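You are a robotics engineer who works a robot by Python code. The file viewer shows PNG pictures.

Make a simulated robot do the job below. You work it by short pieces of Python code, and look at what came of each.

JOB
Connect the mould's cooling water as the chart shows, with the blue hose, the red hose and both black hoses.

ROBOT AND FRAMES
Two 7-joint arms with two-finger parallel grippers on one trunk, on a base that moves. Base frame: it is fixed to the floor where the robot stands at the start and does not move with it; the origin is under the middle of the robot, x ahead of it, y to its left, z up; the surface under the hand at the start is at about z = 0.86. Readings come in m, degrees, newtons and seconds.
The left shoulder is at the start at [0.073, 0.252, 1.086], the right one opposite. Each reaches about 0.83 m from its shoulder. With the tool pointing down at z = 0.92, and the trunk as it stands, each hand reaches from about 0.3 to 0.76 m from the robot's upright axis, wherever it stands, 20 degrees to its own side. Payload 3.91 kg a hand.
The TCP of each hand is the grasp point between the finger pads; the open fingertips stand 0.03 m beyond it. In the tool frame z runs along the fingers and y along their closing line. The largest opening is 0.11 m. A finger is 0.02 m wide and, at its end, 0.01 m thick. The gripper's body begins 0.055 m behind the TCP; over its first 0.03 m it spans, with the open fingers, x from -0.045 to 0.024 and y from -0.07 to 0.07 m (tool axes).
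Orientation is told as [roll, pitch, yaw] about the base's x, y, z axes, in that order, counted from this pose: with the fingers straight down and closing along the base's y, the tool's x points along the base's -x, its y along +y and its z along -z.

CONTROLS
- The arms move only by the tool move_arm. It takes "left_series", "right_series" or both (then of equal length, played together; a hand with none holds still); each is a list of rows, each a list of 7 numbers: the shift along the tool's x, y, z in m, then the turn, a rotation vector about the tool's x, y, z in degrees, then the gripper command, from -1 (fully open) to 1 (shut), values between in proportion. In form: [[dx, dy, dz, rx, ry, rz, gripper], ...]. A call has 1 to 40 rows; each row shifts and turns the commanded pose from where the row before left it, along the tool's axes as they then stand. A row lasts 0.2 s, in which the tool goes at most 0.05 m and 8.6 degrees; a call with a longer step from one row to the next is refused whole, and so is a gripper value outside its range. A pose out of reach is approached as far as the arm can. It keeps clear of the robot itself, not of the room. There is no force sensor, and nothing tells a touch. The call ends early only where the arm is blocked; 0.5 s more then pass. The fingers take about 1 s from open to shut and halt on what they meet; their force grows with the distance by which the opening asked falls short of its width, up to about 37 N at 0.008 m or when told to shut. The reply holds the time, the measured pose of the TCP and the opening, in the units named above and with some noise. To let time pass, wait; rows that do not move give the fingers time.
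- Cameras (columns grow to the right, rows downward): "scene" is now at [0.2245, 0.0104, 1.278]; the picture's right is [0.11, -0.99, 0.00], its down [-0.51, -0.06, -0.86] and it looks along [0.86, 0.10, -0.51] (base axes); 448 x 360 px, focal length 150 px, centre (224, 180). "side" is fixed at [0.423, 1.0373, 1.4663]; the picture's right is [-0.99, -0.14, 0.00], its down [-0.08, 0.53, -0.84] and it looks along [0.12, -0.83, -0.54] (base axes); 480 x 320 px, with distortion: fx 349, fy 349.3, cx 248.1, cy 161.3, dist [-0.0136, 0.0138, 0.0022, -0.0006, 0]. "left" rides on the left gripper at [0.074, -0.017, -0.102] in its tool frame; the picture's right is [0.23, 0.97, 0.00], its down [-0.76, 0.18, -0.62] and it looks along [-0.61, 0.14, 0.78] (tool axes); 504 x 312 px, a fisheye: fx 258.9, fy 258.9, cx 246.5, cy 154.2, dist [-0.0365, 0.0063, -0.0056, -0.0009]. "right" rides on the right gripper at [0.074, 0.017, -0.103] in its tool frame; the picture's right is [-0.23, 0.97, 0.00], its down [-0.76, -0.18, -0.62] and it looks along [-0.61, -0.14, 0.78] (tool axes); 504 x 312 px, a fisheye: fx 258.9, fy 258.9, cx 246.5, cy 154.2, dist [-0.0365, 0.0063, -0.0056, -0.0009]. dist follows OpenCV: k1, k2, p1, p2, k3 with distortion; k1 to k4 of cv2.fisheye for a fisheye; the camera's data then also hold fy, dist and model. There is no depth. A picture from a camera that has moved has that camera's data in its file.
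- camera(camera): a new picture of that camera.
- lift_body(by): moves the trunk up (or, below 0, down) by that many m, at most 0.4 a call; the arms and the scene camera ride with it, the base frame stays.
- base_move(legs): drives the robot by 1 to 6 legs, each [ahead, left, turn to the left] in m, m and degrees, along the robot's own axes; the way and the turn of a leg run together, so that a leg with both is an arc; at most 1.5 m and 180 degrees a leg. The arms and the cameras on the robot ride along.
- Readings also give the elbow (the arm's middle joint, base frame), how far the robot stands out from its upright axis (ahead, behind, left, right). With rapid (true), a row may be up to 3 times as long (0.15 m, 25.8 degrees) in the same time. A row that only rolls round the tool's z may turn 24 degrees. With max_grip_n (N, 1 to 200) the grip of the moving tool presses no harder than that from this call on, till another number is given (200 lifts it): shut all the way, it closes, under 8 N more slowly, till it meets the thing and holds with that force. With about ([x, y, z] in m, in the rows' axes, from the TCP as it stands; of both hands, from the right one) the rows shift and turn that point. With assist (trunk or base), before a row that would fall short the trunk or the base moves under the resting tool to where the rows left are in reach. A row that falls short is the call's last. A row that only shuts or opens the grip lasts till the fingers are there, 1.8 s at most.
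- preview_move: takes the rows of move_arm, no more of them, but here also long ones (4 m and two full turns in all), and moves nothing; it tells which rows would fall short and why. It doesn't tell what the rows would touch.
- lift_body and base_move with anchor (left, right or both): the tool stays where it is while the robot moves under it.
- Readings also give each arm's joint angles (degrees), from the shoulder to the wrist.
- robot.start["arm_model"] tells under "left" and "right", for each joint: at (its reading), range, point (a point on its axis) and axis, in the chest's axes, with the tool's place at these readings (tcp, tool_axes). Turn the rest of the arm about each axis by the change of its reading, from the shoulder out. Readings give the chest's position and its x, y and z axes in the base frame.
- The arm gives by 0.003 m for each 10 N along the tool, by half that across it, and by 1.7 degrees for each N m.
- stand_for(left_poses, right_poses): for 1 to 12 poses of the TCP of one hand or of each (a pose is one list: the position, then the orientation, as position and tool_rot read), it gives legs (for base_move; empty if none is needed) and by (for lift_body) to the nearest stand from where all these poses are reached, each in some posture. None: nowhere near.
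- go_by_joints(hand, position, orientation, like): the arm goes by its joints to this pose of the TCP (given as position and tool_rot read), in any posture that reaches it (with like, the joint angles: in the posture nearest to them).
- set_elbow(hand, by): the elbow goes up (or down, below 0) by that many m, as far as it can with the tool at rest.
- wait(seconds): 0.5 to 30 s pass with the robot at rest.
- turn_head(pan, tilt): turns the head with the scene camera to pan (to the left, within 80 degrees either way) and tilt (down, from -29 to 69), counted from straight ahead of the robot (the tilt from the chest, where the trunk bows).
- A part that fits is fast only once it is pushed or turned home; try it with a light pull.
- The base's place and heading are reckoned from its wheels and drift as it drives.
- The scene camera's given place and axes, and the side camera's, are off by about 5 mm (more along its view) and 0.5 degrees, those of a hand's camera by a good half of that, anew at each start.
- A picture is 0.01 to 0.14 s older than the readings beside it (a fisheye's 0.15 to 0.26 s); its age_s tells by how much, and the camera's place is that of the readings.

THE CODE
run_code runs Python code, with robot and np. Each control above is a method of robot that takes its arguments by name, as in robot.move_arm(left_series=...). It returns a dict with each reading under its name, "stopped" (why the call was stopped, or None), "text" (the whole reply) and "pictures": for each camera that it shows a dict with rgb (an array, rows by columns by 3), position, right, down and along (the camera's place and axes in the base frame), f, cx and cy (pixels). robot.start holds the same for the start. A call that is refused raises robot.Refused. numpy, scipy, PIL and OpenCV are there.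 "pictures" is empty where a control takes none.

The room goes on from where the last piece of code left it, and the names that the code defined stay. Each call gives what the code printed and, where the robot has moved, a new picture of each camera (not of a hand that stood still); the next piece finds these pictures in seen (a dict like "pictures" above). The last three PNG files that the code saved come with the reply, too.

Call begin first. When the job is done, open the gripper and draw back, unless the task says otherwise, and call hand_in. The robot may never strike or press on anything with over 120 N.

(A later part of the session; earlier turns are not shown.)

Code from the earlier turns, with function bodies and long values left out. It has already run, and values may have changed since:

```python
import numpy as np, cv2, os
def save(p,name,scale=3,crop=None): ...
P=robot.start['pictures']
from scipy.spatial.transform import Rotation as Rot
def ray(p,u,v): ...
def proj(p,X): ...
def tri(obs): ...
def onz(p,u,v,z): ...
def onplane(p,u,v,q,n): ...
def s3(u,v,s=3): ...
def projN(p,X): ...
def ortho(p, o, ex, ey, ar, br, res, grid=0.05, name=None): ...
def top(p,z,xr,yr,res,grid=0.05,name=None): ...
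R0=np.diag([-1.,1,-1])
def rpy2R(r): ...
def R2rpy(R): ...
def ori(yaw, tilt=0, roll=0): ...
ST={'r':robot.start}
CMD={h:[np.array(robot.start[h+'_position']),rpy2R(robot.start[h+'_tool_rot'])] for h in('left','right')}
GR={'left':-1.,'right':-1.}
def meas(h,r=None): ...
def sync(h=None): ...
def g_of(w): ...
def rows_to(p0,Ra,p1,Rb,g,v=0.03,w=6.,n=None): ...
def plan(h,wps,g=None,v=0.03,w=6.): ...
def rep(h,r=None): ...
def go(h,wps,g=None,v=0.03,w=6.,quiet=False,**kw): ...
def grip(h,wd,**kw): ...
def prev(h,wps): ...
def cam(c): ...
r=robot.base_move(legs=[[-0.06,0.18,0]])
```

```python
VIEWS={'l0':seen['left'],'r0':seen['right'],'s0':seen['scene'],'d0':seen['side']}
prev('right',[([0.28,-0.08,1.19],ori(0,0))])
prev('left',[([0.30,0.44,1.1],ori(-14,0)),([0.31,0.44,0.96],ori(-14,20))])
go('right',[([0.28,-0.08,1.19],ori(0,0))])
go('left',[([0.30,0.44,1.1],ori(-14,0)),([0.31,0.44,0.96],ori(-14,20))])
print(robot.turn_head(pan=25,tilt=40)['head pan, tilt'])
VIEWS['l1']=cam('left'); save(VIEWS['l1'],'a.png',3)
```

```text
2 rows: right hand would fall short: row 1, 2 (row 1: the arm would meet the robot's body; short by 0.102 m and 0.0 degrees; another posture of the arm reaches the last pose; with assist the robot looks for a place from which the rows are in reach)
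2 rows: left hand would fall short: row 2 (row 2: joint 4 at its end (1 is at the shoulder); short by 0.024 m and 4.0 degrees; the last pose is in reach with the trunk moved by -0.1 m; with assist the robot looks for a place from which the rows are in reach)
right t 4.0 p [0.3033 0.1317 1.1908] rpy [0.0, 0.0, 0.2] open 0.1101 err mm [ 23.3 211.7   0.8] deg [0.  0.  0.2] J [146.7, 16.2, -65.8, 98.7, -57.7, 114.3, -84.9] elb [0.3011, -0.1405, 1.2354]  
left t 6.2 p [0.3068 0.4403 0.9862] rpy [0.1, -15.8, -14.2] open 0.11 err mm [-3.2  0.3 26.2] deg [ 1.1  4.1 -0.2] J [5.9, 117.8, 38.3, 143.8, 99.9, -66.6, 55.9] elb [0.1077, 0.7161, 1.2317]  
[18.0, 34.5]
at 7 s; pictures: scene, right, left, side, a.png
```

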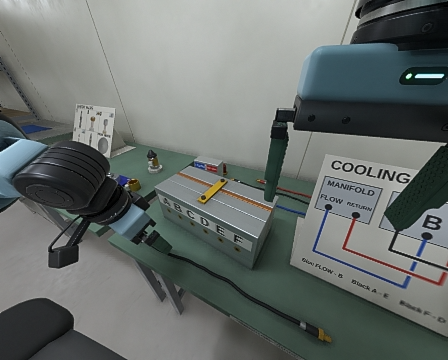

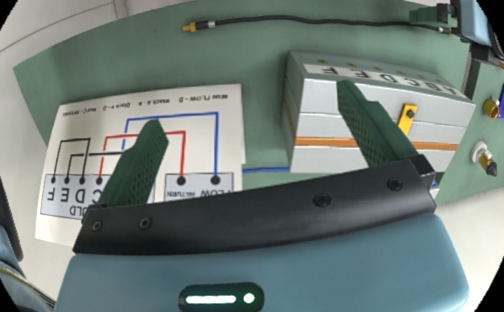

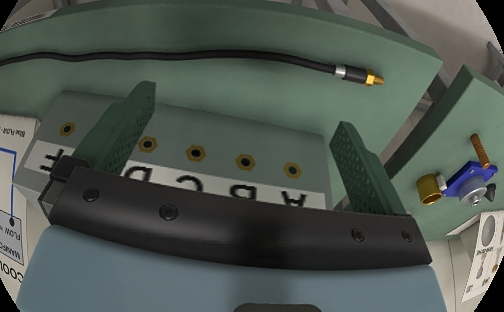

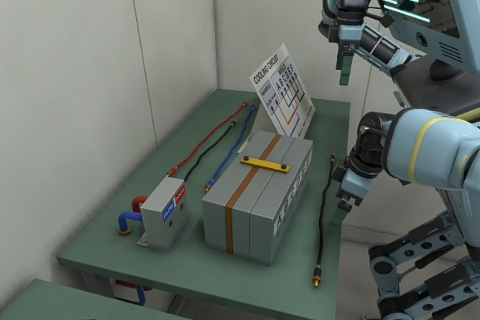

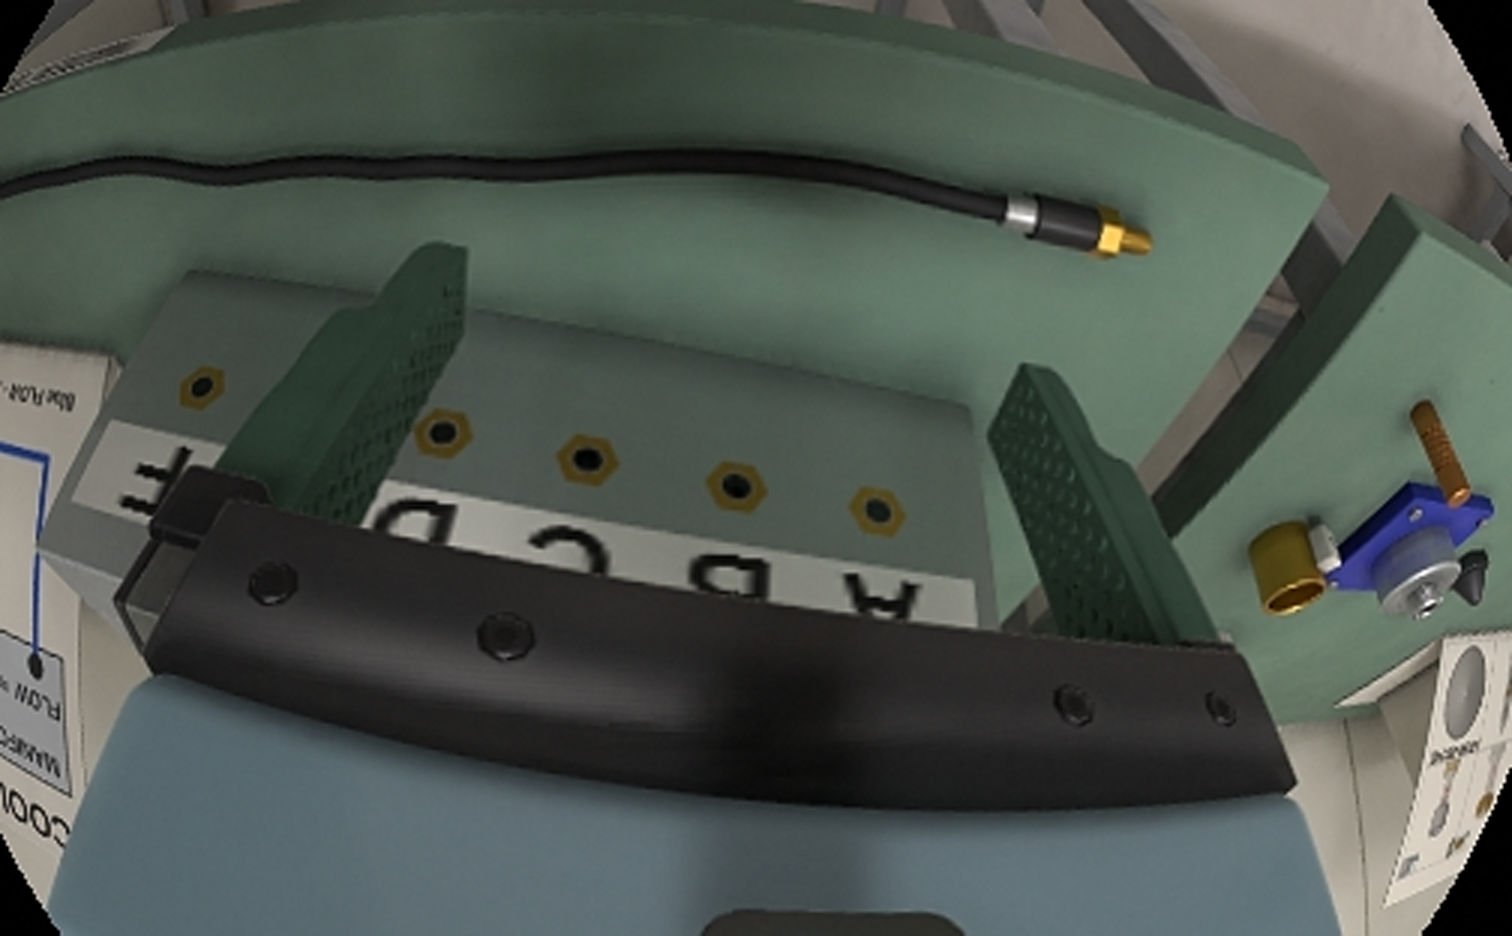

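```python
print(ST['r']['text']); print([k for k in ST['r'].keys()])
sync()
def okprev(h,wps,show=True):
    p,R=CMD[h]; rows=[]
    for q,Q in wps:
        q=p if q is None else np.array(q,float); Q=R if Q is None else Q
        rows+=rows_to(p,R,q,Q,GR[h],0.08,15); p,R=q,Q
    r=robot.preview_move(**{h+'_series':rows[:40]})
    ok='every row is in reach' in r['text']
    if not ok and show: print('PREVIEW',len(rows),'rows:',r['text'])
    return ok
class Short(Exception): pass
def go(h,wps,g=None,v=0.03,w=6.,quiet=False,check=True,**kw):
    if check and not okprev(h,wps): raise Short('not in reach')
    rows,p,R=plan(h,wps,g,v,w)
    if g is not None: GR[h]=g
    for i in range(0,len(rows),40):
        r=robot.move_arm(**{h+'_series':rows[i:i+40]},**kw); ST['r']=r
        if r['stopped'] or 'short' in r['text']:
            print('STOPPED',r['text']); sync(h); raise Short('stopped')
    CMD[h]=[p,R]
    if not quiet: rep(h)
    return r
AM=robot.start['arm_model']
def fk(h,q,chest=None):
    m=AM[h]; T=np.eye(4); pts=[]
    for i in range(7):
        a=np.array(m['axis'][i]); a/=np.linalg.norm(a); pt=np.array(m['point'][i])
        pts.append(T[:3,:3]@pt+T[:3,3])
        R=Rot.from_rotvec(a*np.radians(q[i]-m['at'][i])).as_matrix()
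        M=np.eye(4);M[:3,:3]=R;M[:3,3]=pt-R@pt; T=T@M
    p=T[:3,:3]@np.array(m['tcp'])+T[:3,3]; R=T[:3,:3]@np.array(m['tool_axes']).T
    cp,ca=chest or (np.array(ST['r']['chest position']),np.array(ST['r']['chest axes']).T)
    return cp+ca@p, ca@R, [cp+ca@x for x in pts]
for h in('left','right'):
    p,R,pts=fk(h,ST['r'][h+'_joint angles']); print(h,p,R2rpy(R),meas(h)[0]); print(np.array(pts))
p=VIEWS['l1']; print({a:b for a,b in p.items() if a!='rgb'})
save(p,'a.png',8,(320,50,400,100))
save(p,'b.png',6,(120,120,320,200))
```

```text
time: 6.2
left_position: [0.3068, 0.4403, 0.9862]
left_tool_rot: [0.1, -15.8, -14.2]
left_opening: 0.11
left_joint angles: [5.9, 117.8, 38.3, 143.8, 99.9, -66.6, 55.9]
left_elbow: [0.1077, 0.7161, 1.2317]
left hand out of reach, approached as far as the arm can: row 9 (row 9: joint 4 at its end (1 is at the shoulder); short by 0.028 m and 4.0 degrees)
right_position: [0.3045, 0.1337, 1.1918]
right_tool_rot: [0.0, 0.0, 0.1]
right_opening: 0.1101
right_joint angles: [146.6, 16.2, -65.8, 98.8, -57.7, 114.2, -84.9]
right_elbow: [0.3011, -0.1405, 1.2354]
left joints allow a turn about the tool's z of: [230.0, -130.0]
trunk travel left (down, up): [-0.35, 0.164]
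robot x, y, heading: [-0.0596, 0.1791, 0.0]
stands out: [0.441, 0.306, 0.61, 0.387]
chest position: [-0.0032, 0.1788, 1.097]
chest axes: [[0.8597, 0.0005, -0.5108], [-0.0004, 1.0, 0.0002], [0.5108, 0.0001, 0.8597]]
head pan, tilt: [18.0, 34.5]
['stopped', 'text', 'time', 'left_position', 'left_tool_rot', 'left_opening', 'left_joint angles', 'left_elbow', 'left hand out of reach, approached as far as the arm can', 'right_position', 'right_tool_rot', 'right_opening', 'right_joint angles', 'right_elbow', "left joints allow a turn about the tool's z of", 'trunk travel left (down, up)', 'robot x, y, heading', 'stands out', 'chest position', 'chest axes', 'head pan, tilt', 'pictures']
left [0.3064 0.4411 0.9871] [  0.081  -15.8587 -14.2091] [0.3068 0.4403 0.9862]
[[0.0139 0.3608 1.0868]
 [0.0139 0.4308 1.0868]
 [0.0334 0.5191 1.1291]
 [0.1072 0.7165 1.2328]
 [0.1727 0.6383 1.2206]
 [0.256  0.4535 1.1699]
 [0.2706 0.4499 1.117 ]]
right [0.3035 0.1352 1.1914] [ 0.0246 -0.0265  0.1207] [0.3045 0.1337 1.1918]
[[ 0.0141 -0.0032  1.0867]
 [ 0.0141 -0.0732  1.0867]
 [ 0.1004 -0.1011  1.1286]
 [ 0.3032 -0.1397  1.2406]
 [ 0.3208 -0.0547  1.2956]
 [ 0.3034  0.135   1.3814]
 [ 0.3035  0.1351  1.3263]]
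{'position': array([0.2064, 0.4489, 1.0643]), 'right': array([ 0.0259,  0.9979, -0.0595]), 'down': array([0.5893, 0.0328, 0.8072]), 'along': array([ 0.8075, -0.0559, -0.5872]), 'f': 258.9, 'cx': 246.5, 'cy': 154.2, 'fy': 258.9, 'dist': array([-0.0365,  0.0063, -0.0056, -0.0009]), 'model': 'fisheye', 'age_s': 0.173}
at 7 s; pictures: a.png, b.png
```

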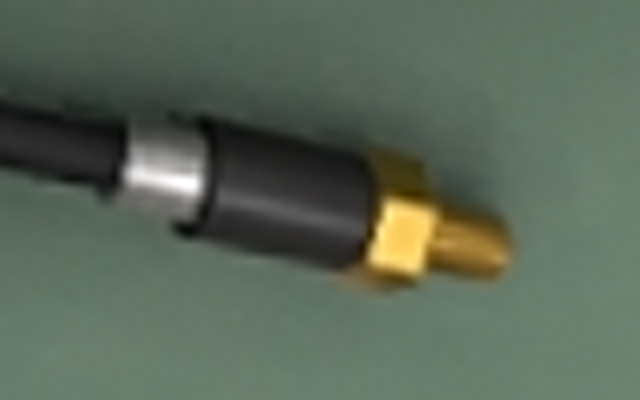

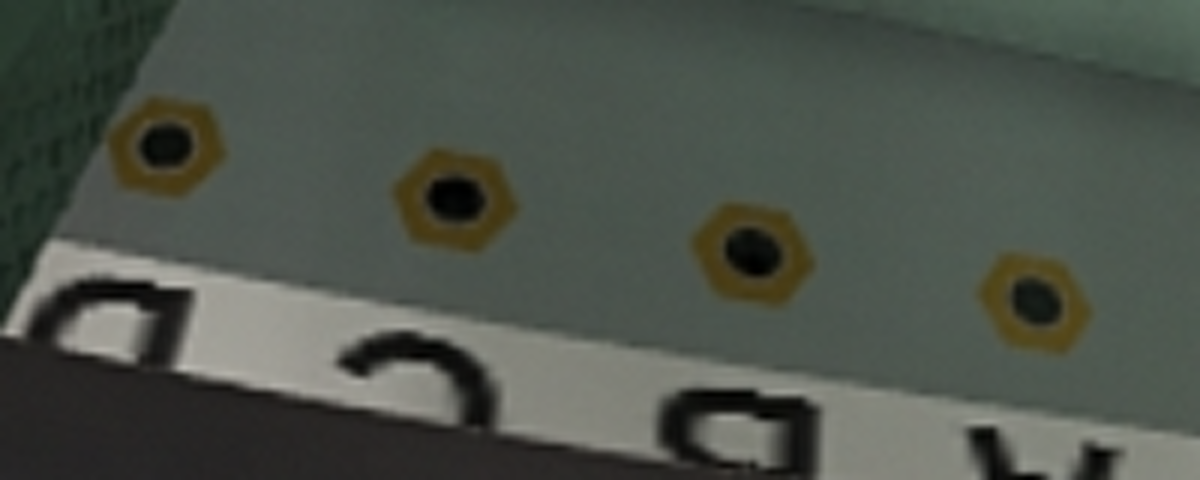

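```python
def snap(c,n=2):
    ps=[cam(c) for i in range(n)]
    p=dict(ps[-1])
    for k in('position','right','down','along'): p[k]=np.mean([q[k] for q in ps],0)
    p['rgb']=np.mean([q['rgb'] for q in ps],0).round().astype(np.uint8)
    p['spread']=np.std([q['position'] for q in ps],0)
    return p
p=snap('left',5); print(p['spread']); VIEWS['l1']=p
CAL=[p]
poses=[([0.35,0.52,0.99],ori(-45,15)),([0.36,0.50,0.95],ori(-14,25)),([0.35,0.42,0.96],ori(-14,15)),([0.33,0.33,0.96],ori(10,8)),([0.315,0.25,0.96],ori(-14,0)),([0.30,0.22,0.98],ori(30,5)),([0.36,0.42,1.08],ori(-14,0))]
for q in poses: print(q[0],okprev('left',[q]))
```

```text
[0. 0. 0.]
[0.35, 0.52, 0.99] True
[0.36, 0.5, 0.95] True
[0.35, 0.42, 0.96] True
[0.33, 0.33, 0.96] True
PREVIEW 3 rows: left hand would fall short: row 3 (row 3: joint 2 at its end (1 is at the shoulder); short by 0.028 m and 2.0 degrees; another posture of the arm reaches the last pose; with assist the robot looks for a place from which the rows are in reach)
[0.315, 0.25, 0.96] False
PREVIEW 4 rows: left hand would fall short: row 3, 4 (row 3: joint 2 at its end (1 is at the shoulder); short by 0.01 m and 2.0 degrees; the last pose is in reach with the trunk moved by 0.05 m; with assist the robot looks for a place from which the rows are in reach)
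[0.3, 0.22, 0.98] False
[0.36, 0.42, 1.08] True
at 7 s; pictures: scene, side
```

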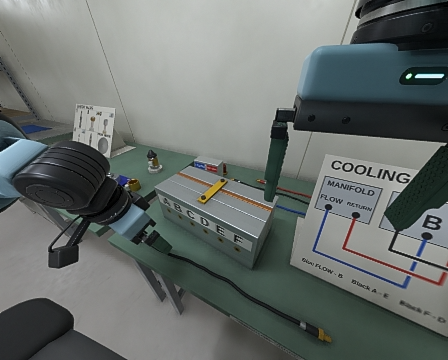

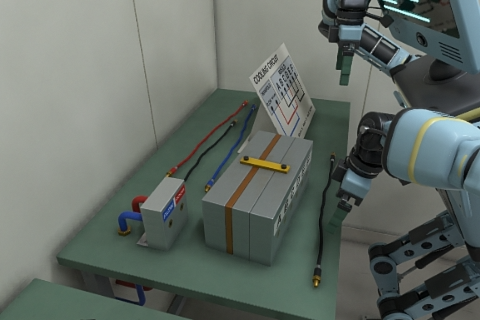

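```python
a=cam('left');b=cam('left'); print(np.abs(a['rgb'].astype(int)-b['rgb']).mean())
def settle(t=0.5):
    r=robot.wait(seconds=t); ST['r']=r; return r
def snap(c,n=3):
    settle(0.5)
    ps=[cam(c) for i in range(n)]
    p=dict(ps[-1])
    p['rgb']=np.mean([q['rgb'] for q in ps],0).round().astype(np.uint8)
    if c in CMD: p['cmd']=[CMD[c][0].copy(),CMD[c][1].copy()]; p['meas']=meas(c)
    return p
CAL=[]
poses=[([0.35,0.53,0.99],ori(-45,15)),([0.36,0.50,0.95],ori(-14,25)),([0.35,0.42,0.96],ori(-14,15)),([0.325,0.33,0.96],ori(10,8)),([0.33,0.40,1.03],ori(-14,0)),([0.34,0.44,0.99],ori(-14,10,-20))]
for q in poses:
    try:
        go('left',[q]); p=snap('left'); CAL.append(p)
        pm,Rm=p['meas']; pc,Rc=p['cmd']
        print('  cam in tool (meas)',Rm.T@(p['position']-pm),'(cmd)',Rc.T@(p['position']-pc), Rc.T@p['along'])
    except Short as e: print(e)
im=np.vstack([np.hstack([CAL[i]['rgb'] if i<len(CAL) else CAL[0]['rgb']*0 for i in (j,j+1)]) for j in (0,2,4)])
save(im,'a.png',1.5)
```

```text
2.9016860839777507
left t 8.8 p [0.351  0.5324 0.991 ] rpy [-0.1, -15.5, -45.0] open 0.11 err mm [1.  2.4 1. ] deg [-0.4 -0.3 -0. ] J [7.9, 101.6, 34.1, 126.5, 105.8, -76.8, -2.7] elb [0.0685, 0.7533, 1.1549]  
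  cam in tool (meas) [ 0.0736 -0.0173 -0.1012] (cmd) [ 0.0752 -0.0151 -0.1017] [-0.6141  0.1426  0.7762]
left t 10.9 p [0.3633 0.5012 0.9512] rpy [-0.4, -25.1, -13.4] open 0.11 err mm [3.3 1.2 1.2] deg [-0.4 -0.   0.4] J [3.2, 103.3, 31.2, 137.7, 82.7, -64.3, 45.0] elb [0.0765, 0.7512, 1.1543]  
  cam in tool (meas) [ 0.0752 -0.0146 -0.1036] (cmd) [ 0.0723 -0.0131 -0.1033] [-0.6084  0.1427  0.7808]
left t 12.5 p [0.35   0.42   0.9613] rpy [0.1, -15.3, -13.6] open 0.11 err mm [0.  0.  1.3] deg [ 0.  -0.3  0.4] J [-5.0, 126.6, 41.1, 136.7, 96.3, -60.2, 58.6] elb [0.1564, 0.6846, 1.2442]  
  cam in tool (meas) [ 0.0758 -0.0162 -0.1031] (cmd) [ 0.0756 -0.017  -0.1037] [-0.6103  0.1467  0.7784]
left t 14.6 p [0.3256 0.3312 0.9601] rpy [-0.2, -8.1, 10.1] open 0.11 err mm [0.6 1.2 0.1] deg [-0.2 -0.1  0.1] J [-18.0, 143.5, 58.9, 133.1, 103.7, -66.8, 96.4] elb [0.2392, 0.6044, 1.2578]  
  cam in tool (meas) [ 0.0744 -0.0161 -0.1032] (cmd) [ 0.0736 -0.0154 -0.103 ] [-0.6078  0.1401  0.7817]
left t 16.6 p [0.3306 0.3999 1.0314] rpy [-0.2, -0.3, -13.7] open 0.11 err mm [ 0.6 -0.1  1.4] deg [-0.3 -0.2  0.3] J [-15.5, 128.4, 65.9, 125.9, 117.7, -84.5, 53.6] elb [0.1889, 0.6722, 1.236]  
  cam in tool (meas) [ 0.075  -0.0157 -0.1021] (cmd) [ 0.0749 -0.0155 -0.1031] [-0.6083  0.1412  0.7809]
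left t 18.3 p [0.3415 0.4406 0.991 ] rpy [-20.2, -10.5, -13.4] open 0.11 err mm [1.5 0.6 1. ] deg [-0.3 -0.4  0.6] J [-21.1, 107.0, 63.4, 128.5, 114.2, -70.8, 36.1] elb [0.1156, 0.7437, 1.1493]  
  cam in tool (meas) [ 0.0747 -0.0149 -0.1044] (cmd) [ 0.0745 -0.0148 -0.1046] [-0.6153  0.1414  0.7755]
at 19 s; pictures: scene, left, side, a.png
```

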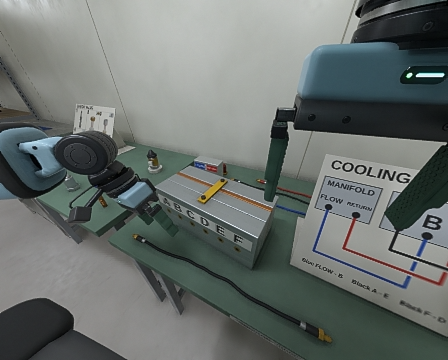

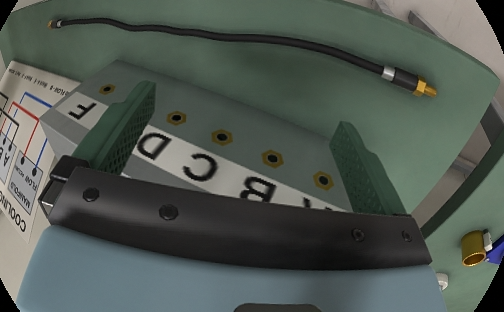

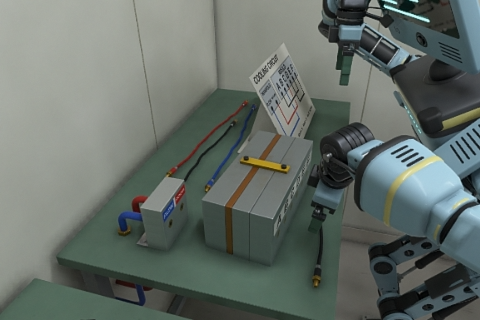

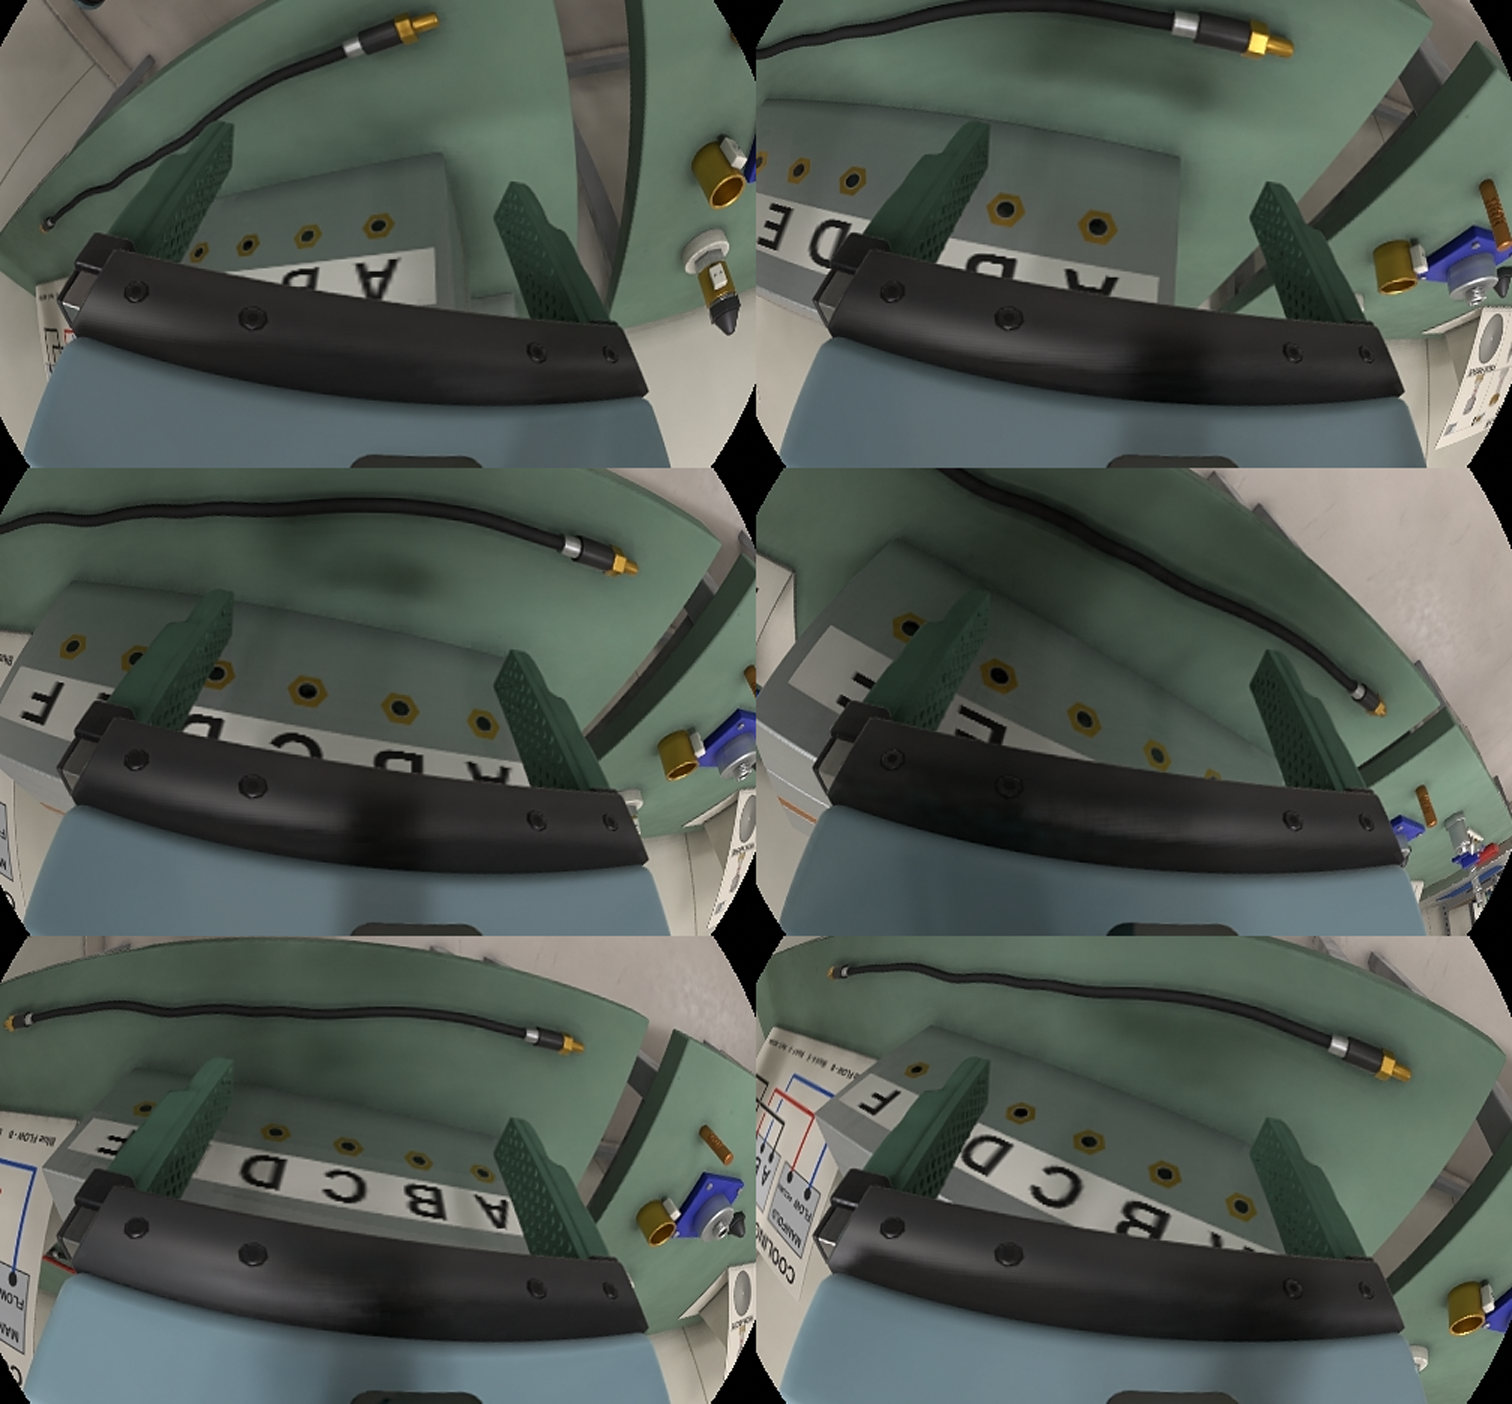

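```python
from scipy.optimize import least_squares
from scipy import ndimage as ndi
guess={0:{'A':(378,225),'B':(307,236),'C':(248,245)},
1:{'A':(1097,226),'B':(1006,209),'D':(852,180),'E':(798,170)},
2:{'A':(483,723),'B':(400,708),'C':(308,690),'F':(73,646)},
3:{'E':(999,675),'D':(1084,719),'C':(1157,755)},
4:{'A':(482,1172),'B':(418,1160),'C':(348,1145),'D':(275,1132)},
5:{'A':(1241,1206),'B':(1164,1173),'C':(1089,1141),'D':(1021,1112),'F':(917,1069)}}
OBS=[]
for i,d in guess.items():
    for k,(u,v) in d.items():
        OBS.append([i,k,(u-756*(i%2)+.5)/1.5-.5,(v-468*(i//2)+.5)/1.5-.5])
PORT={}
for k in 'ABCDEF':
    X,e=tri([(CAL[i],u,v) for i,kk,u,v in OBS if kk==k]); PORT[k]=X; print(k,X,e)
def hexcentre(p,X,n,show=False):
    n=np.array(n,float); ex=np.cross(n,[0,0,1.]); res=0.00025
    im=ortho(p,X,ex,[0,0,-1.],(-0.018,0.018),(-0.018,0.018),res,0).astype(float)
    y=(im[...,0]-im[...,2])/(im.sum(2)/3+10)
    y=ndi.gaussian_filter(y,1.5)
    bg=np.median(y); fg=np.percentile(y,92)
    m=y>(bg+fg)/2
    lab,nl=ndi.label(m); 
    if nl==0: return None
    m=lab==(1+np.argmax(ndi.sum(m,lab,range(1,nl+1))))
    hull=cv2.convexHull(np.argwhere(m)[:,::-1].astype(np.int32)); M=cv2.moments(hull)
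    a=M['m10']/M['m00']*res-0.018; b=M['m01']/M['m00']*res-0.018
    Y=X+a*ex+b*np.array([0,0,-1.])
    return proj(p,Y),M['m00']*res*res*1e6,im.astype(np.uint8)
nM=np.array([0.968,-0.25,0]); nM/=np.linalg.norm(nM)
tiles=[]
for o in OBS:
    X=onplane(CAL[o[0]],o[2],o[3],PORT[o[1]],nM)
    uv,ar,im=hexcentre(CAL[o[0]],X,nM); print(o[0],o[1],np.round(uv-o[2:],2),round(ar)); o[2:]=uv; tiles.append(im)
for k in 'ABCDEF':
    X,e=tri([(CAL[i],u,v) for i,kk,u,v in OBS if kk==k]); PORT[k]=X; print(k,X,e)
while len(tiles)%8: tiles.append(tiles[0]*0)
save(np.vstack([np.hstack(tiles[i:i+8]) for i in range(0,len(tiles),8)]),'a.png',1.3)
```

```text
A [0.4305 0.4826 0.9203] [0.0012, 0.0004, 0.0006, 0.0016, 0.0009]
B [0.419  0.434  0.9201] [0.0013, 0.001, 0.0004, 0.0012, 0.0003]
C [0.407  0.3852 0.9194] [0.0016, 0.0003, 0.0005, 0.0018, 0.0003]
D [0.3949 0.3361 0.9189] [0.0006, 0.0004, 0.001, 0.0002]
E [0.383  0.2866 0.9189] [0.0004, 0.0004]
F [0.3686 0.2415 0.9211] [0.0001, 0.0001]
0 A [-0.02  0.31] 303
0 B [ 0.11 -0.01] 311
0 C [-0.46 -0.14] 313
1 A [0.22 0.46] 305
1 B [-0.57  0.18] 307
1 D [0.03 0.19] 311
1 E [0.2  0.05] 327
2 A [0.07 0.41] 312
2 B [-0.1   0.17] 310
2 C [-0.53  0.58] 310
2 F [-0.42  0.16] 310
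3 E [-0.22  0.32] 318
3 D [0.02 0.11] 319
3 C [-0.02 -0.01] 321
4 A [0.23 0.82] 335
4 B [0.17 0.06] 335
4 C [-0.16  0.74] 332
4 D [0.08 0.05] 331
5 A [-0.15  0.31] 313
5 B [0.29 0.42] 310
5 C [-0.28  0.26] 317
5 D [-0.46  0.44] 320
5 F [-0.48  0.26] 324
A [0.4308 0.4827 0.9206] [0.0011, 0.0006, 0.0006, 0.0011, 0.0007]
B [0.4189 0.4341 0.9203] [0.0011, 0.0006, 0.0005, 0.0013, 0.0005]
C [0.407  0.385  0.9198] [0.0011, 0.0001, 0.0004, 0.0013, 0.0004]
D [0.3949 0.3361 0.9192] [0.0006, 0.0004, 0.0011, 0.0005]
E [0.3834 0.2865 0.9188] [0.0003, 0.0003]
F [0.3693 0.2399 0.9206] [0.0002, 0.0002]
at 19 s; pictures: a.png
```

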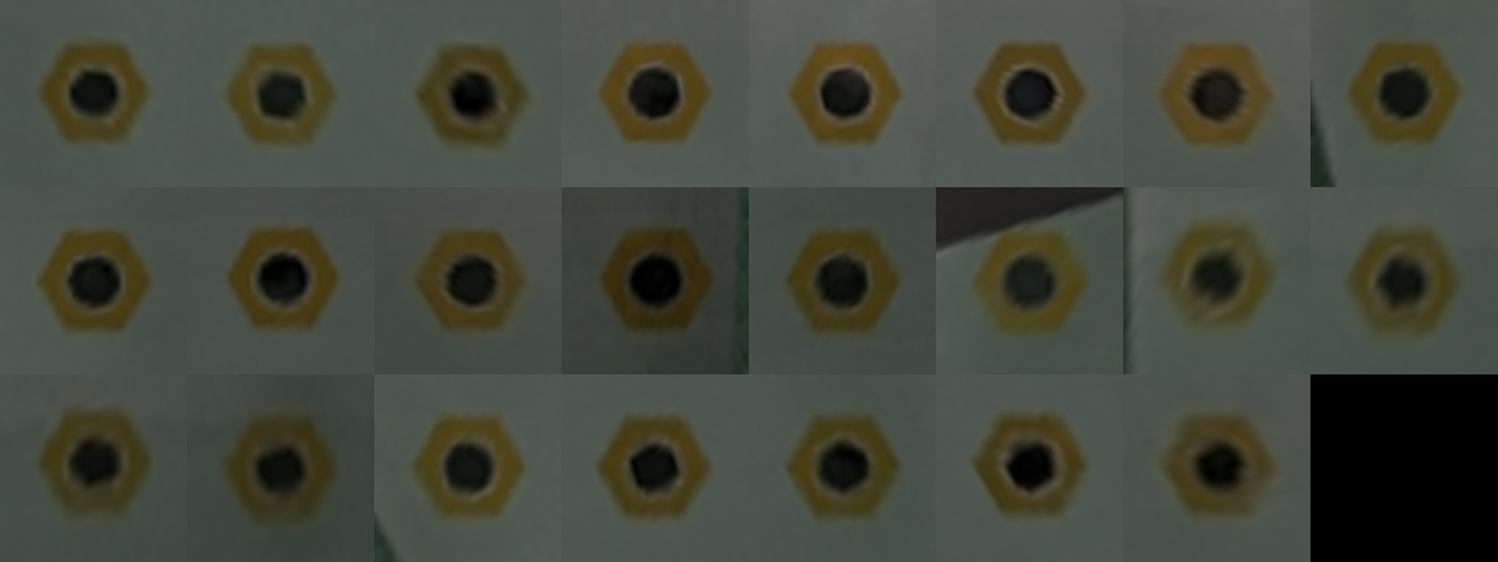

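```python
def corr(p,c):
    q=dict(p); B=np.array([p['right'],p['down'],p['along']]).T
    U,_,Vt=np.linalg.svd(B); B=U@Vt
    q['position']=p['position']+B@c[:3]; B2=B@Rot.from_rotvec(c[3:6]).as_matrix()
    q['right'],q['down'],q['along']=B2.T
    return q
def portpos(m,k):
    th=m[3]; return np.array(m[:3])+'ABCDEF'.index(k)*0.05*np.array([np.sin(th),-np.cos(th),0])
def res(x,prior=True):
    r=[]
    for i,k,u,v in OBS: r+=list(proj(corr(CAL[i],x[4:]),portpos(x,k))-[u,v])
    if prior: r+=list(x[4:7]/0.003*0.4)+list(x[7:10]/np.radians(0.3)*0.4)
    return np.array(r)
x0=np.array([*PORT['A'],np.radians(-14),0,0,0,0,0,0])
s=least_squares(res,x0,x_scale=0.01); print(s.x[:3],np.degrees(s.x[3]),s.x[4:7]*1000,np.degrees(s.x[7:]))
r=res(s.x,False).reshape(-1,2); print(np.sqrt((r**2).mean()))
for o,e in zip(OBS,r): print(o[0],o[1],np.round(e,2))
print(np.sqrt(np.diag(np.linalg.inv(s.jac.T@s.jac)))*0.4*1000)
```

```text
[0.4325 0.4812 0.9214] -14.24290925722183 [-0.5984  1.7552  1.0064] [ 0.0054 -0.1377  0.0289]
0.6360818948367003
0 A [ 0.82 -0.97]
0 B [ 0.55 -0.87]
0 C [ 0.35 -0.65]
1 A [-1.27 -0.29]
1 B [-1.18 -0.23]
1 D [-0.59 -0.05]
1 E [-0.35  0.03]
2 A [0.08 0.23]
2 B [0.14 0.16]
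2 C [0.09 0.16]
2 F [0.14 0.12]
3 E [1.06 0.64]
3 D [0.73 0.45]
3 C [0.49 0.37]
4 A [0.02 1.09]
4 B [0.07 1.14]
4 C [-0.04  1.08]
4 D [-0.01  1.07]
5 A [-0.72 -1.15]
5 B [-0.57 -0.97]
5 C [-0.25 -0.73]
5 D [-0.04 -0.51]
5 F [ 0.39 -0.08]
[0.4644 0.5277 0.5633 2.7972 0.8829 0.8635 0.4428 2.6403 2.3722 1.8071]
at 19 s; pictures: none, as the robot has not moved
```

```python
XM=s.x[:4].copy(); CC={'left':s.x[4:].copy(),'right':np.zeros(6)}
L_=[]
for i in range(10):
    r=settle(0.5); p=cam('left'); L_.append([*r['left_position'],*r['left_tool_rot'],*p['position'],*p['along']])
    X=onplane(p,272,158,PORT['B'],nM); uv,ar,im=hexcentre(p,PORT['B'],nM); print(np.array(L_[-1]),uv,r['left_joint angles'],r['chest position'])
L_=np.array(L_); print(L_.mean(0),L_.std(0)); print(CMD['left'][0],R2rpy(CMD['left'][1]))
```

```text
[  0.3413   0.4405   0.9911 -20.2    -10.4    -13.5      0.2568   0.4833   1.0789   0.6869  -0.3075  -0.6584] [272.2731 158.1103] [-21.1, 107.0, 63.4, 128.5, 114.2, -70.8, 36.3] [-0.0031, 0.1784, 1.0969]
[  0.3413   0.4405   0.9911 -20.2    -10.4    -13.5      0.2568   0.4833   1.0789   0.6869  -0.3075  -0.6585] [272.2544 158.1258] [-21.1, 107.0, 63.4, 128.5, 114.2, -70.8, 36.3] [-0.0031, 0.1785, 1.0969]
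[  0.3413   0.4405   0.9911 -20.2    -10.4    -13.5      0.2568   0.4833   1.0788   0.6868  -0.3075  -0.6585] [272.2605 158.1718] [-21.1, 107.0, 63.4, 128.5, 114.2, -70.8, 36.3] [-0.0031, 0.1785, 1.0969]
[  0.3413   0.4406   0.9911 -20.2    -10.4    -13.5      0.2568   0.4833   1.0788   0.6868  -0.3075  -0.6585] [272.2412 158.16  ] [-21.1, 107.0, 63.4, 128.5, 114.2, -70.8, 36.3] [-0.0031, 0.1785, 1.0969]
[  0.3413   0.4406   0.9911 -20.2    -10.4    -13.5      0.2568   0.4833   1.0788   0.6868  -0.3075  -0.6585] [272.2471 158.1379] [-21.1, 107.0, 63.4, 128.5, 114.2, -70.8, 36.3] [-0.0031, 0.1785, 1.0969]
[  0.3413   0.4406   0.9911 -20.2    -10.4    -13.5      0.2568   0.4833   1.0788   0.6868  -0.3075  -0.6585] [272.239  158.1881] [-21.1, 107.0, 63.4, 128.5, 114.2, -70.8, 36.3] [-0.0031, 0.1785, 1.0969]
[  0.3413   0.4406   0.9911 -20.2    -10.4    -13.5      0.2568   0.4833   1.0788   0.6869  -0.3075  -0.6585] [272.2333 158.1012] [-21.1, 107.0, 63.4, 128.5, 114.2, -70.8, 36.3] [-0.0031, 0.1785, 1.0969]
[  0.3413   0.4406   0.9911 -20.2    -10.4    -13.5      0.2568   0.4833   1.0788   0.6869  -0.3075  -0.6585] [272.244  158.1153] [-21.1, 107.0, 63.4, 128.5, 114.2, -70.8, 36.3] [-0.0031, 0.1785, 1.0969]
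[  0.3413   0.4406   0.9911 -20.2    -10.4    -13.5      0.2568   0.4833   1.0788   0.6869  -0.3075  -0.6585] [272.2408 158.1057] [-21.1, 107.0, 63.4, 128.5, 114.2, -70.8, 36.3] [-0.0031, 0.1785, 1.0969]
[  0.3413   0.4406   0.9911 -20.2    -10.4    -13.5      0.2568   0.4833   1.0788   0.6869  -0.3075  -0.6585] [272.223  158.1266] [-21.1, 107.0, 63.4, 128.5, 114.2, -70.8, 36.3] [-0.0031, 0.1785, 1.0969]
[  0.3413   0.4406   0.9911 -20.2    -10.4    -13.5      0.2568   0.4833   1.0788   0.6869  -0.3075  -0.6585] [0. 0. 0. 0. 0. 0. 0. 0. 0. 0. 0. 0.]
[0.34 0.44 0.99] [-20. -10. -14.]
at 24 s; pictures: scene, side
```

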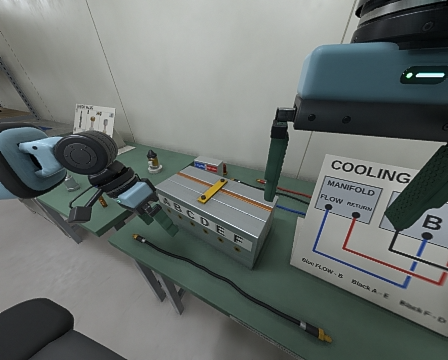

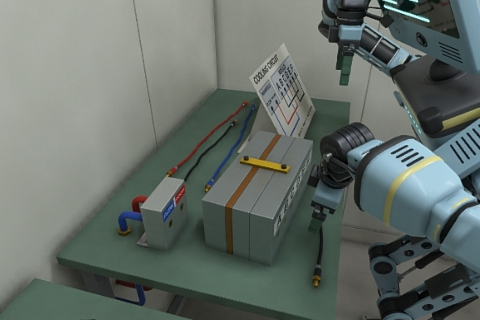

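```python
def C(p,h='left'): return corr(p,CC[h])
ims=[top(C(CAL[i]),0.8695,(0.31,0.38),(0.48,0.58),0.0002,0.01) for i in (0,1,2,4,5)]
ims.append(ims[0]*0)
save(np.vstack([np.hstack(ims[:3]),np.hstack(ims[3:])]),'a.png',1)
g={0:(437,19),1:(1294,47),2:(637,570),4:(584,1048),5:(1411,1076)}
print(tri([(C(CAL[i]),(u-756*(i%2)+.5)/1.5-.5,(v-468*(i//2)+.5)/1.5-.5) for i,(u,v) in g.items()]))
g={0:(352,48),1:(1186,25),2:(571,545),3:(1359,692),4:(533,1036),5:(1338,1047)}
print(tri([(C(CAL[i]),(u-756*(i%2)+.5)/1.5-.5,(v-468*(i//2)+.5)/1.5-.5) for i,(u,v) in g.items()]))
g={0:(442,153),1:(1180,157)}
print('mould corner',tri([(C(CAL[i]),(u-756*(i%2)+.5)/1.5-.5,(v-468*(i//2)+.5)/1.5-.5) for i,(u,v) in g.items()]))
```

```text
(array([0.346 , 0.5673, 0.8733]), [0.0025, 0.0022, 0.0011, 0.0009, 0.0016])
(array([0.3402, 0.519 , 0.8739]), [0.0021, 0.0016, 0.0016, 0.0008, 0.0005, 0.0017])
mould corner (array([0.4426, 0.524 , 0.8652]), [0.0015, 0.0015])
at 24 s; pictures: a.png
```

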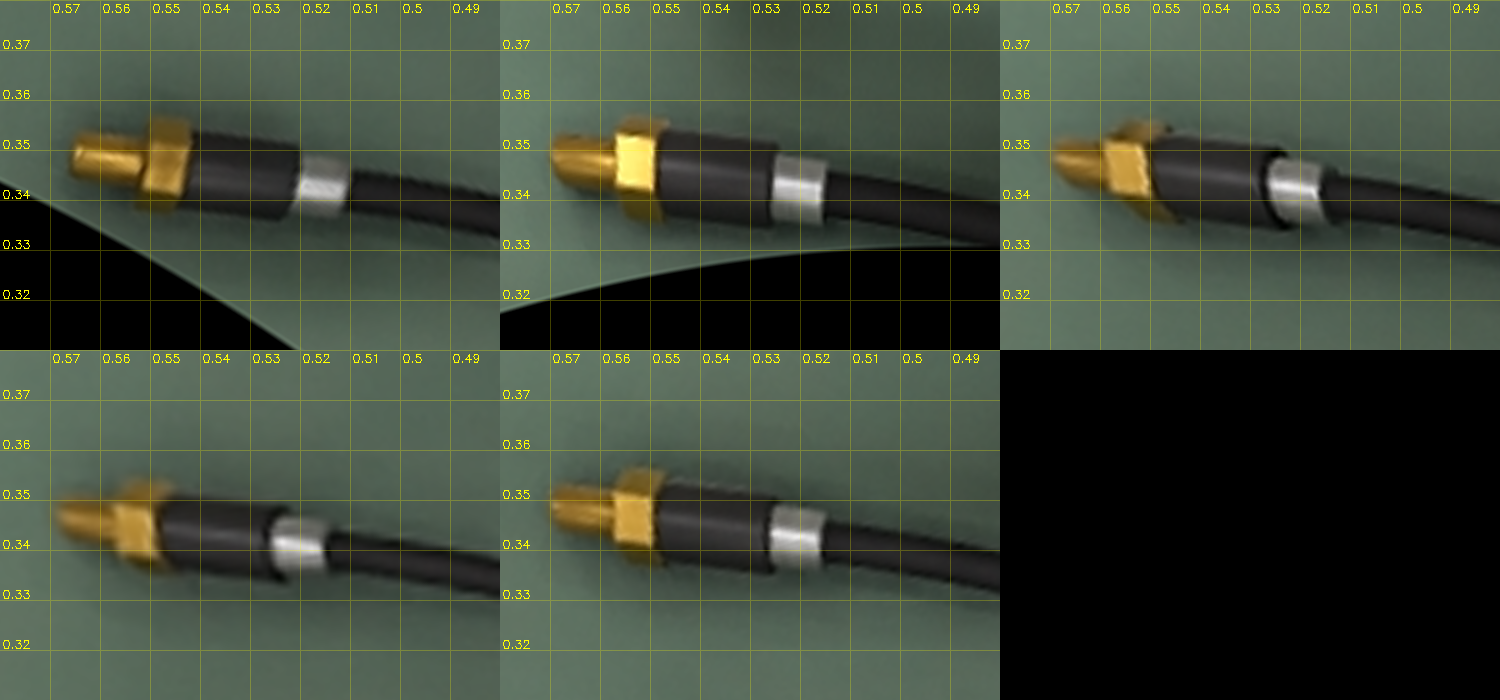

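```python
d=cam('side'); save(d,'a.png',3)
d0=P['side']
for k,q,y in [('handle',(1157,395),0.0),('torso low front',(1270,600),0.1),('torso mid',(1210,490),0.1),('knee L',(1070,810),0.12),('knee R',(1048,680),-0.12),('foot',(1038,870),-0.2),('chest',(1125,260),0.1)]:
    print(k,onplane(d0,*s3(*q),[0,y,0],np.array([0,1.,0])))
for q in ([17.7,135.1,51.5,110.5,142.4,-97.5,50.7],[17.7,135.1,-51.5,110.5,-142.4,-97.5,-50.7],[0,10,0,20,0,0,0],[30,15,0,20,0,0,0],[0,15,0,120,0,0,0],[0,60,0,120,0,0,0]):
    for h in('left','right'):
        p,R,pts=fk(h,q); print(h,q,p,R2rpy(R),'elb',pts[3],'wr',pts[5])
print(robot.stand_for(left_poses=[[0.775,0.2,0.89,*R2rpy(ori(76,0))]])['text'])
print(robot.stand_for(left_poses=[[0.775,0.2,0.89,*R2rpy(ori(76,0))],[0.64,0.45,0.94,*R2rpy(ori(-9,0))]])['text'])
print(robot.stand_for(right_poses=[[0.775,0.2,0.89,*R2rpy(ori(76,0))],[0.64,0.45,0.94,*R2rpy(ori(-9,0))]])['text'])
```

```text
handle [0.1271 0.     0.9475]
torso low front [-0.0082  0.1     0.7648]
torso mid [0.0832 0.1    0.8955]
knee L [0.1474 0.12   0.4323]
knee R [ 0.1491 -0.12    0.4247]
foot [ 0.0798 -0.2    -0.0886]
chest [0.2103 0.1    1.1301]
left [17.7, 135.1, 51.5, 110.5, 142.4, -97.5, 50.7] [0.2945 0.4274 1.202 ] [ 0.0016 -0.0285  0.0869] elb [0.089  0.6488 1.3283] wr [0.2944 0.4274 1.392 ]
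right [17.7, 135.1, 51.5, 110.5, 142.4, -97.5, 50.7] [ 0.2946 -0.0703  1.202 ] [ 0.0006 -0.0368 -0.0433] elb [ 0.0894 -0.2918  1.3283] wr [ 0.2946 -0.0702  1.392 ]
left [17.7, 135.1, -51.5, 110.5, -142.4, -97.5, -50.7] [0.2543 0.6063 1.0283] [-86.8072  12.5777  13.4131] elb [0.0816 0.6821 1.2959] wr [0.2126 0.7913 1.0387]
right [17.7, 135.1, -51.5, 110.5, -142.4, -97.5, -50.7] [ 0.2546 -0.249   1.0284] [ 86.803   12.5701 -13.3689] elb [ 0.0819 -0.325   1.296 ] wr [ 0.213  -0.4341  1.0388]
left [0, 10, 0, 20, 0, 0, 0] [-0.2461  0.5711  0.3129] [ 8.7399 10.9958 -3.4465] elb [-0.1277  0.4883  0.7896] wr [-0.2121  0.5401  0.4973]
right [0, 10, 0, 20, 0, 0, 0] [-0.246  -0.2144  0.3129] [-8.7451 10.9968  3.4936] elb [-0.1275 -0.1314  0.7896] wr [-0.2119 -0.1834  0.4973]
left [30, 15, 0, 20, 0, 0, 0] [0.1758 0.6403 0.3019] [ 15.838  -18.5587  -5.3366] elb [0.0399 0.5167 0.7649] wr [0.113  0.5941 0.4752]
right [30, 15, 0, 20, 0, 0, 0] [ 0.176  -0.2833  0.3018] [-15.8422 -18.5579   5.3823] elb [ 0.0401 -0.1597  0.7648] wr [ 0.1133 -0.237   0.4751]
left [0, 15, 0, 120, 0, 0, 0] [0.3684 0.4592 0.7521] [ 82.9578 -77.0451 -90.5531] elb [-0.1245  0.5166  0.795 ] wr [0.1801 0.4837 0.7573]
right [0, 15, 0, 120, 0, 0, 0] [ 0.3686 -0.1019  0.752 ] [-82.955  -77.0378  90.6002] elb [-0.1243 -0.1597  0.795 ] wr [ 0.1803 -0.1266  0.7573]
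left [0, 60, 0, 120, 0, 0, 0] [0.3946 0.5261 0.7963] [  72.986   -38.8824 -105.5117] elb [-0.0453  0.7187  0.9283] wr [0.2289 0.6083 0.8395]
right [0, 60, 0, 120, 0, 0, 0] [ 0.3949 -0.1689  0.7963] [-72.9873 -38.8734 105.5602] elb [-0.045  -0.3618  0.9283] wr [ 0.2292 -0.2511  0.8396]
legs: [[0.15, -0.075, 0.0], [0.0, 0.0, -30.0]]
by: 0.0
legs: [[0.15, -0.075, 0.0], [0.0, 0.0, -30.0]]
by: 0.0
legs: [[0.15, 0.15, 0.0], [0.0, 0.0, 30.0]]
by: 0.0
at 24 s; pictures: scene, side, a.png
```

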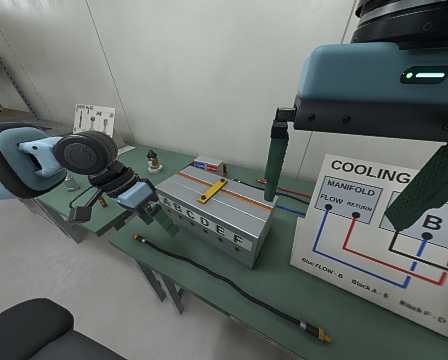

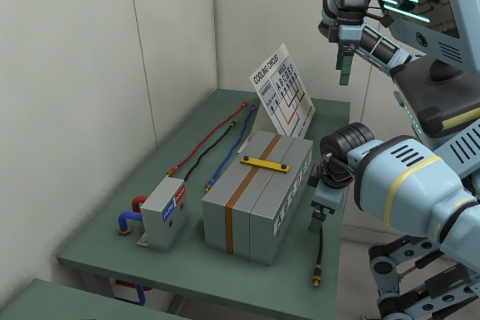

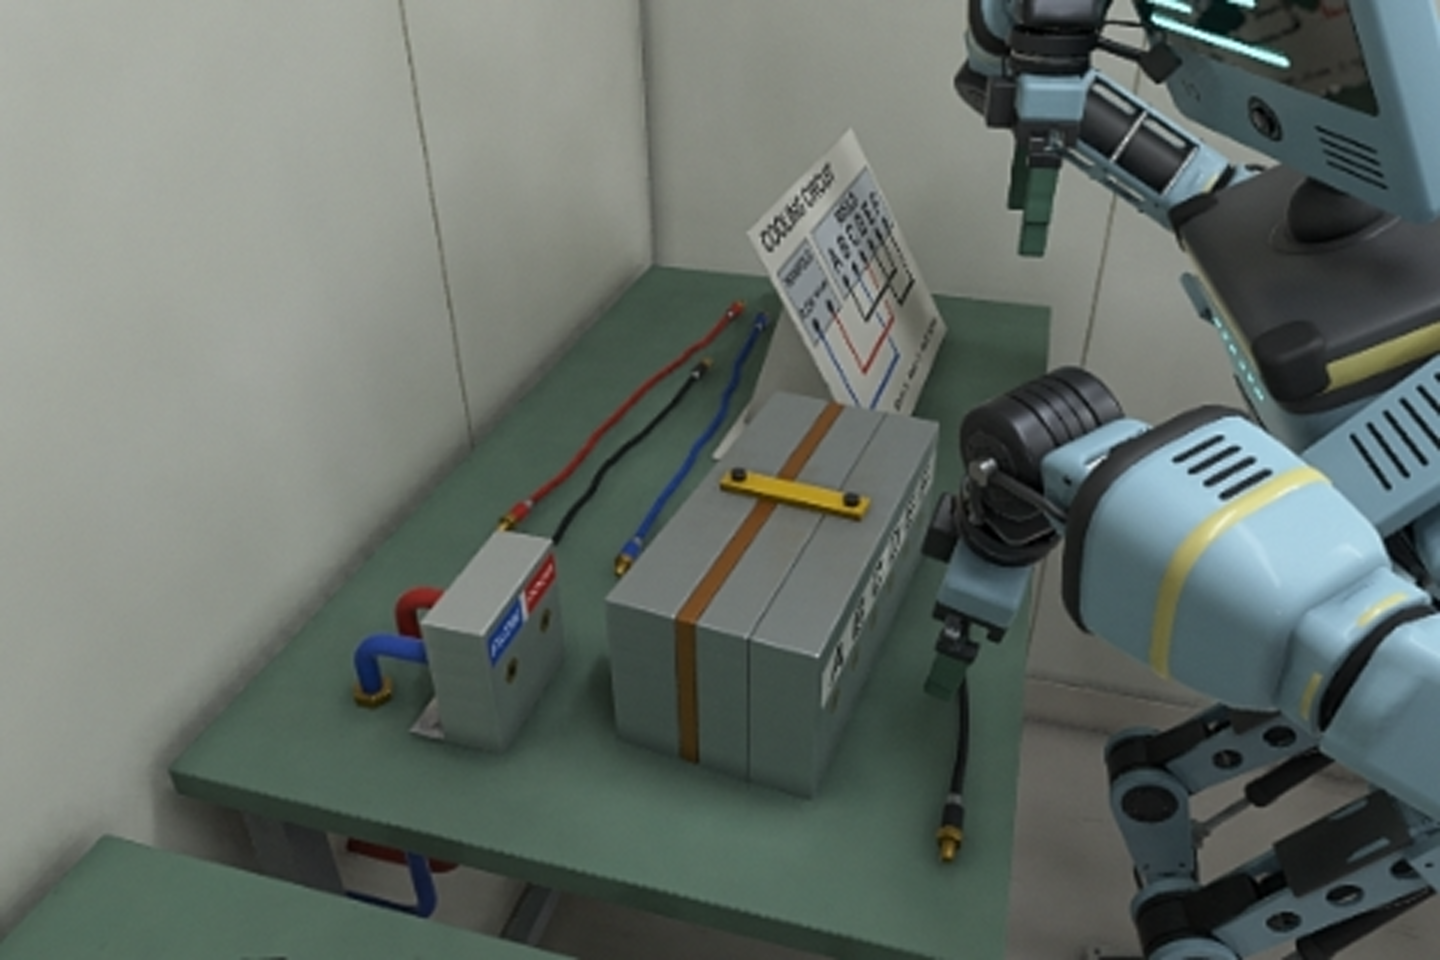

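```python
go('left',[([0.33,0.46,1.10],ori(-14,0))])
def base(legs,**kw):
    r=robot.base_move(legs=legs,**kw); ST['r']=r
    if r['stopped'] or 'short' in r['text'] or 'bump' in r['text']: print(r['text'])
    r=settle(0.5); sync(); print('base',r['robot x, y, heading'],'chest',r['chest position'],'L',r['left_position'],'R',r['right_position'],r['right_elbow']); return r
base([[-0.08,0,0]])
try:
    r=robot.go_by_joints(hand='right',position=[0.20,-0.13,1.24],orientation=[0,0,0],like=[17.7,135.1,51.5,110.5,142.4,-97.5,50.7]); ST['r']=r; print(r['text']); sync()
except robot.Refused as e: print('refused',e)
r=robot.turn_head(pan=25,tilt=40); print(r['head pan, tilt'])
```

```text
left t 25.1 p [0.331  0.4603 1.1009] rpy [-0.4, -0.3, -13.8] open 0.11 err mm [1.  0.3 0.9] deg [-0.5 -0.2  0.2] J [-8.1, 121.0, 67.9, 118.6, 122.8, -97.9, 43.1] elb [0.1469, 0.7006, 1.2316]  
base [-0.1396, 0.1788, 0.0] chest [-0.0828, 0.1779, 1.0951] L [0.2526, 0.4599, 1.1012] R [0.2242, 0.1338, 1.1915] [0.2232, -0.1411, 1.2395]
refused it found no way there; nothing moved
[18.0, 34.5]
at 28 s; pictures: scene, right, left, side
```

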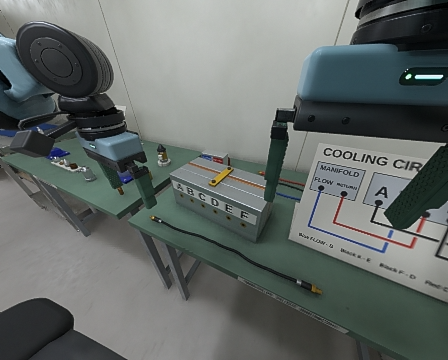

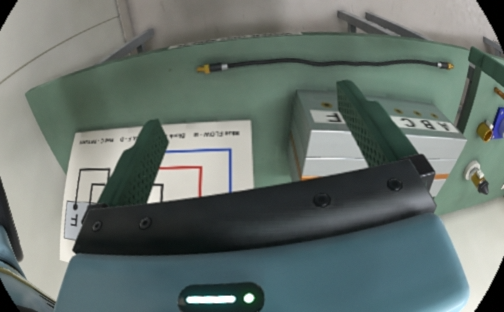

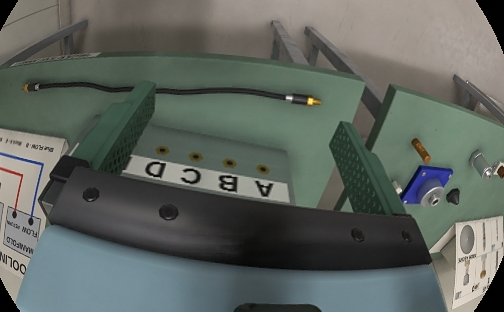

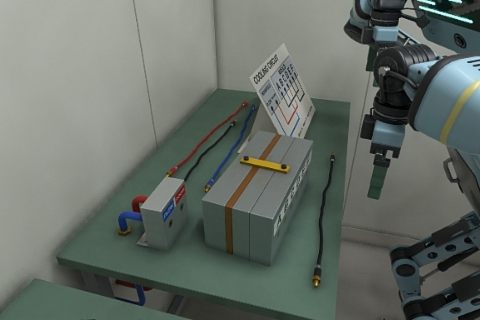

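```python
for wps in ([([0.28,0.134,1.19],None)],[([0.28,0.134,1.19],None),([0.29,-0.08,1.19],None)],[([0.28,0.134,1.19],None),([0.29,-0.08,1.19],None),([0.22,-0.16,1.2],None)]):
    print(okprev('right',wps))
p=snap('scene',6); save(p,'a.png',8,(220,265,370,345))
```

```text
True
True
PREVIEW 6 rows: right hand would fall short: row 6 (row 6: joint 1, 6 at its end (1 is at the shoulder); short by 0.037 m and 0.0 degrees; another posture of the arm reaches the last pose; with assist the robot looks for a place from which the rows are in reach)
False
at 28 s; pictures: scene, side, a.png
```

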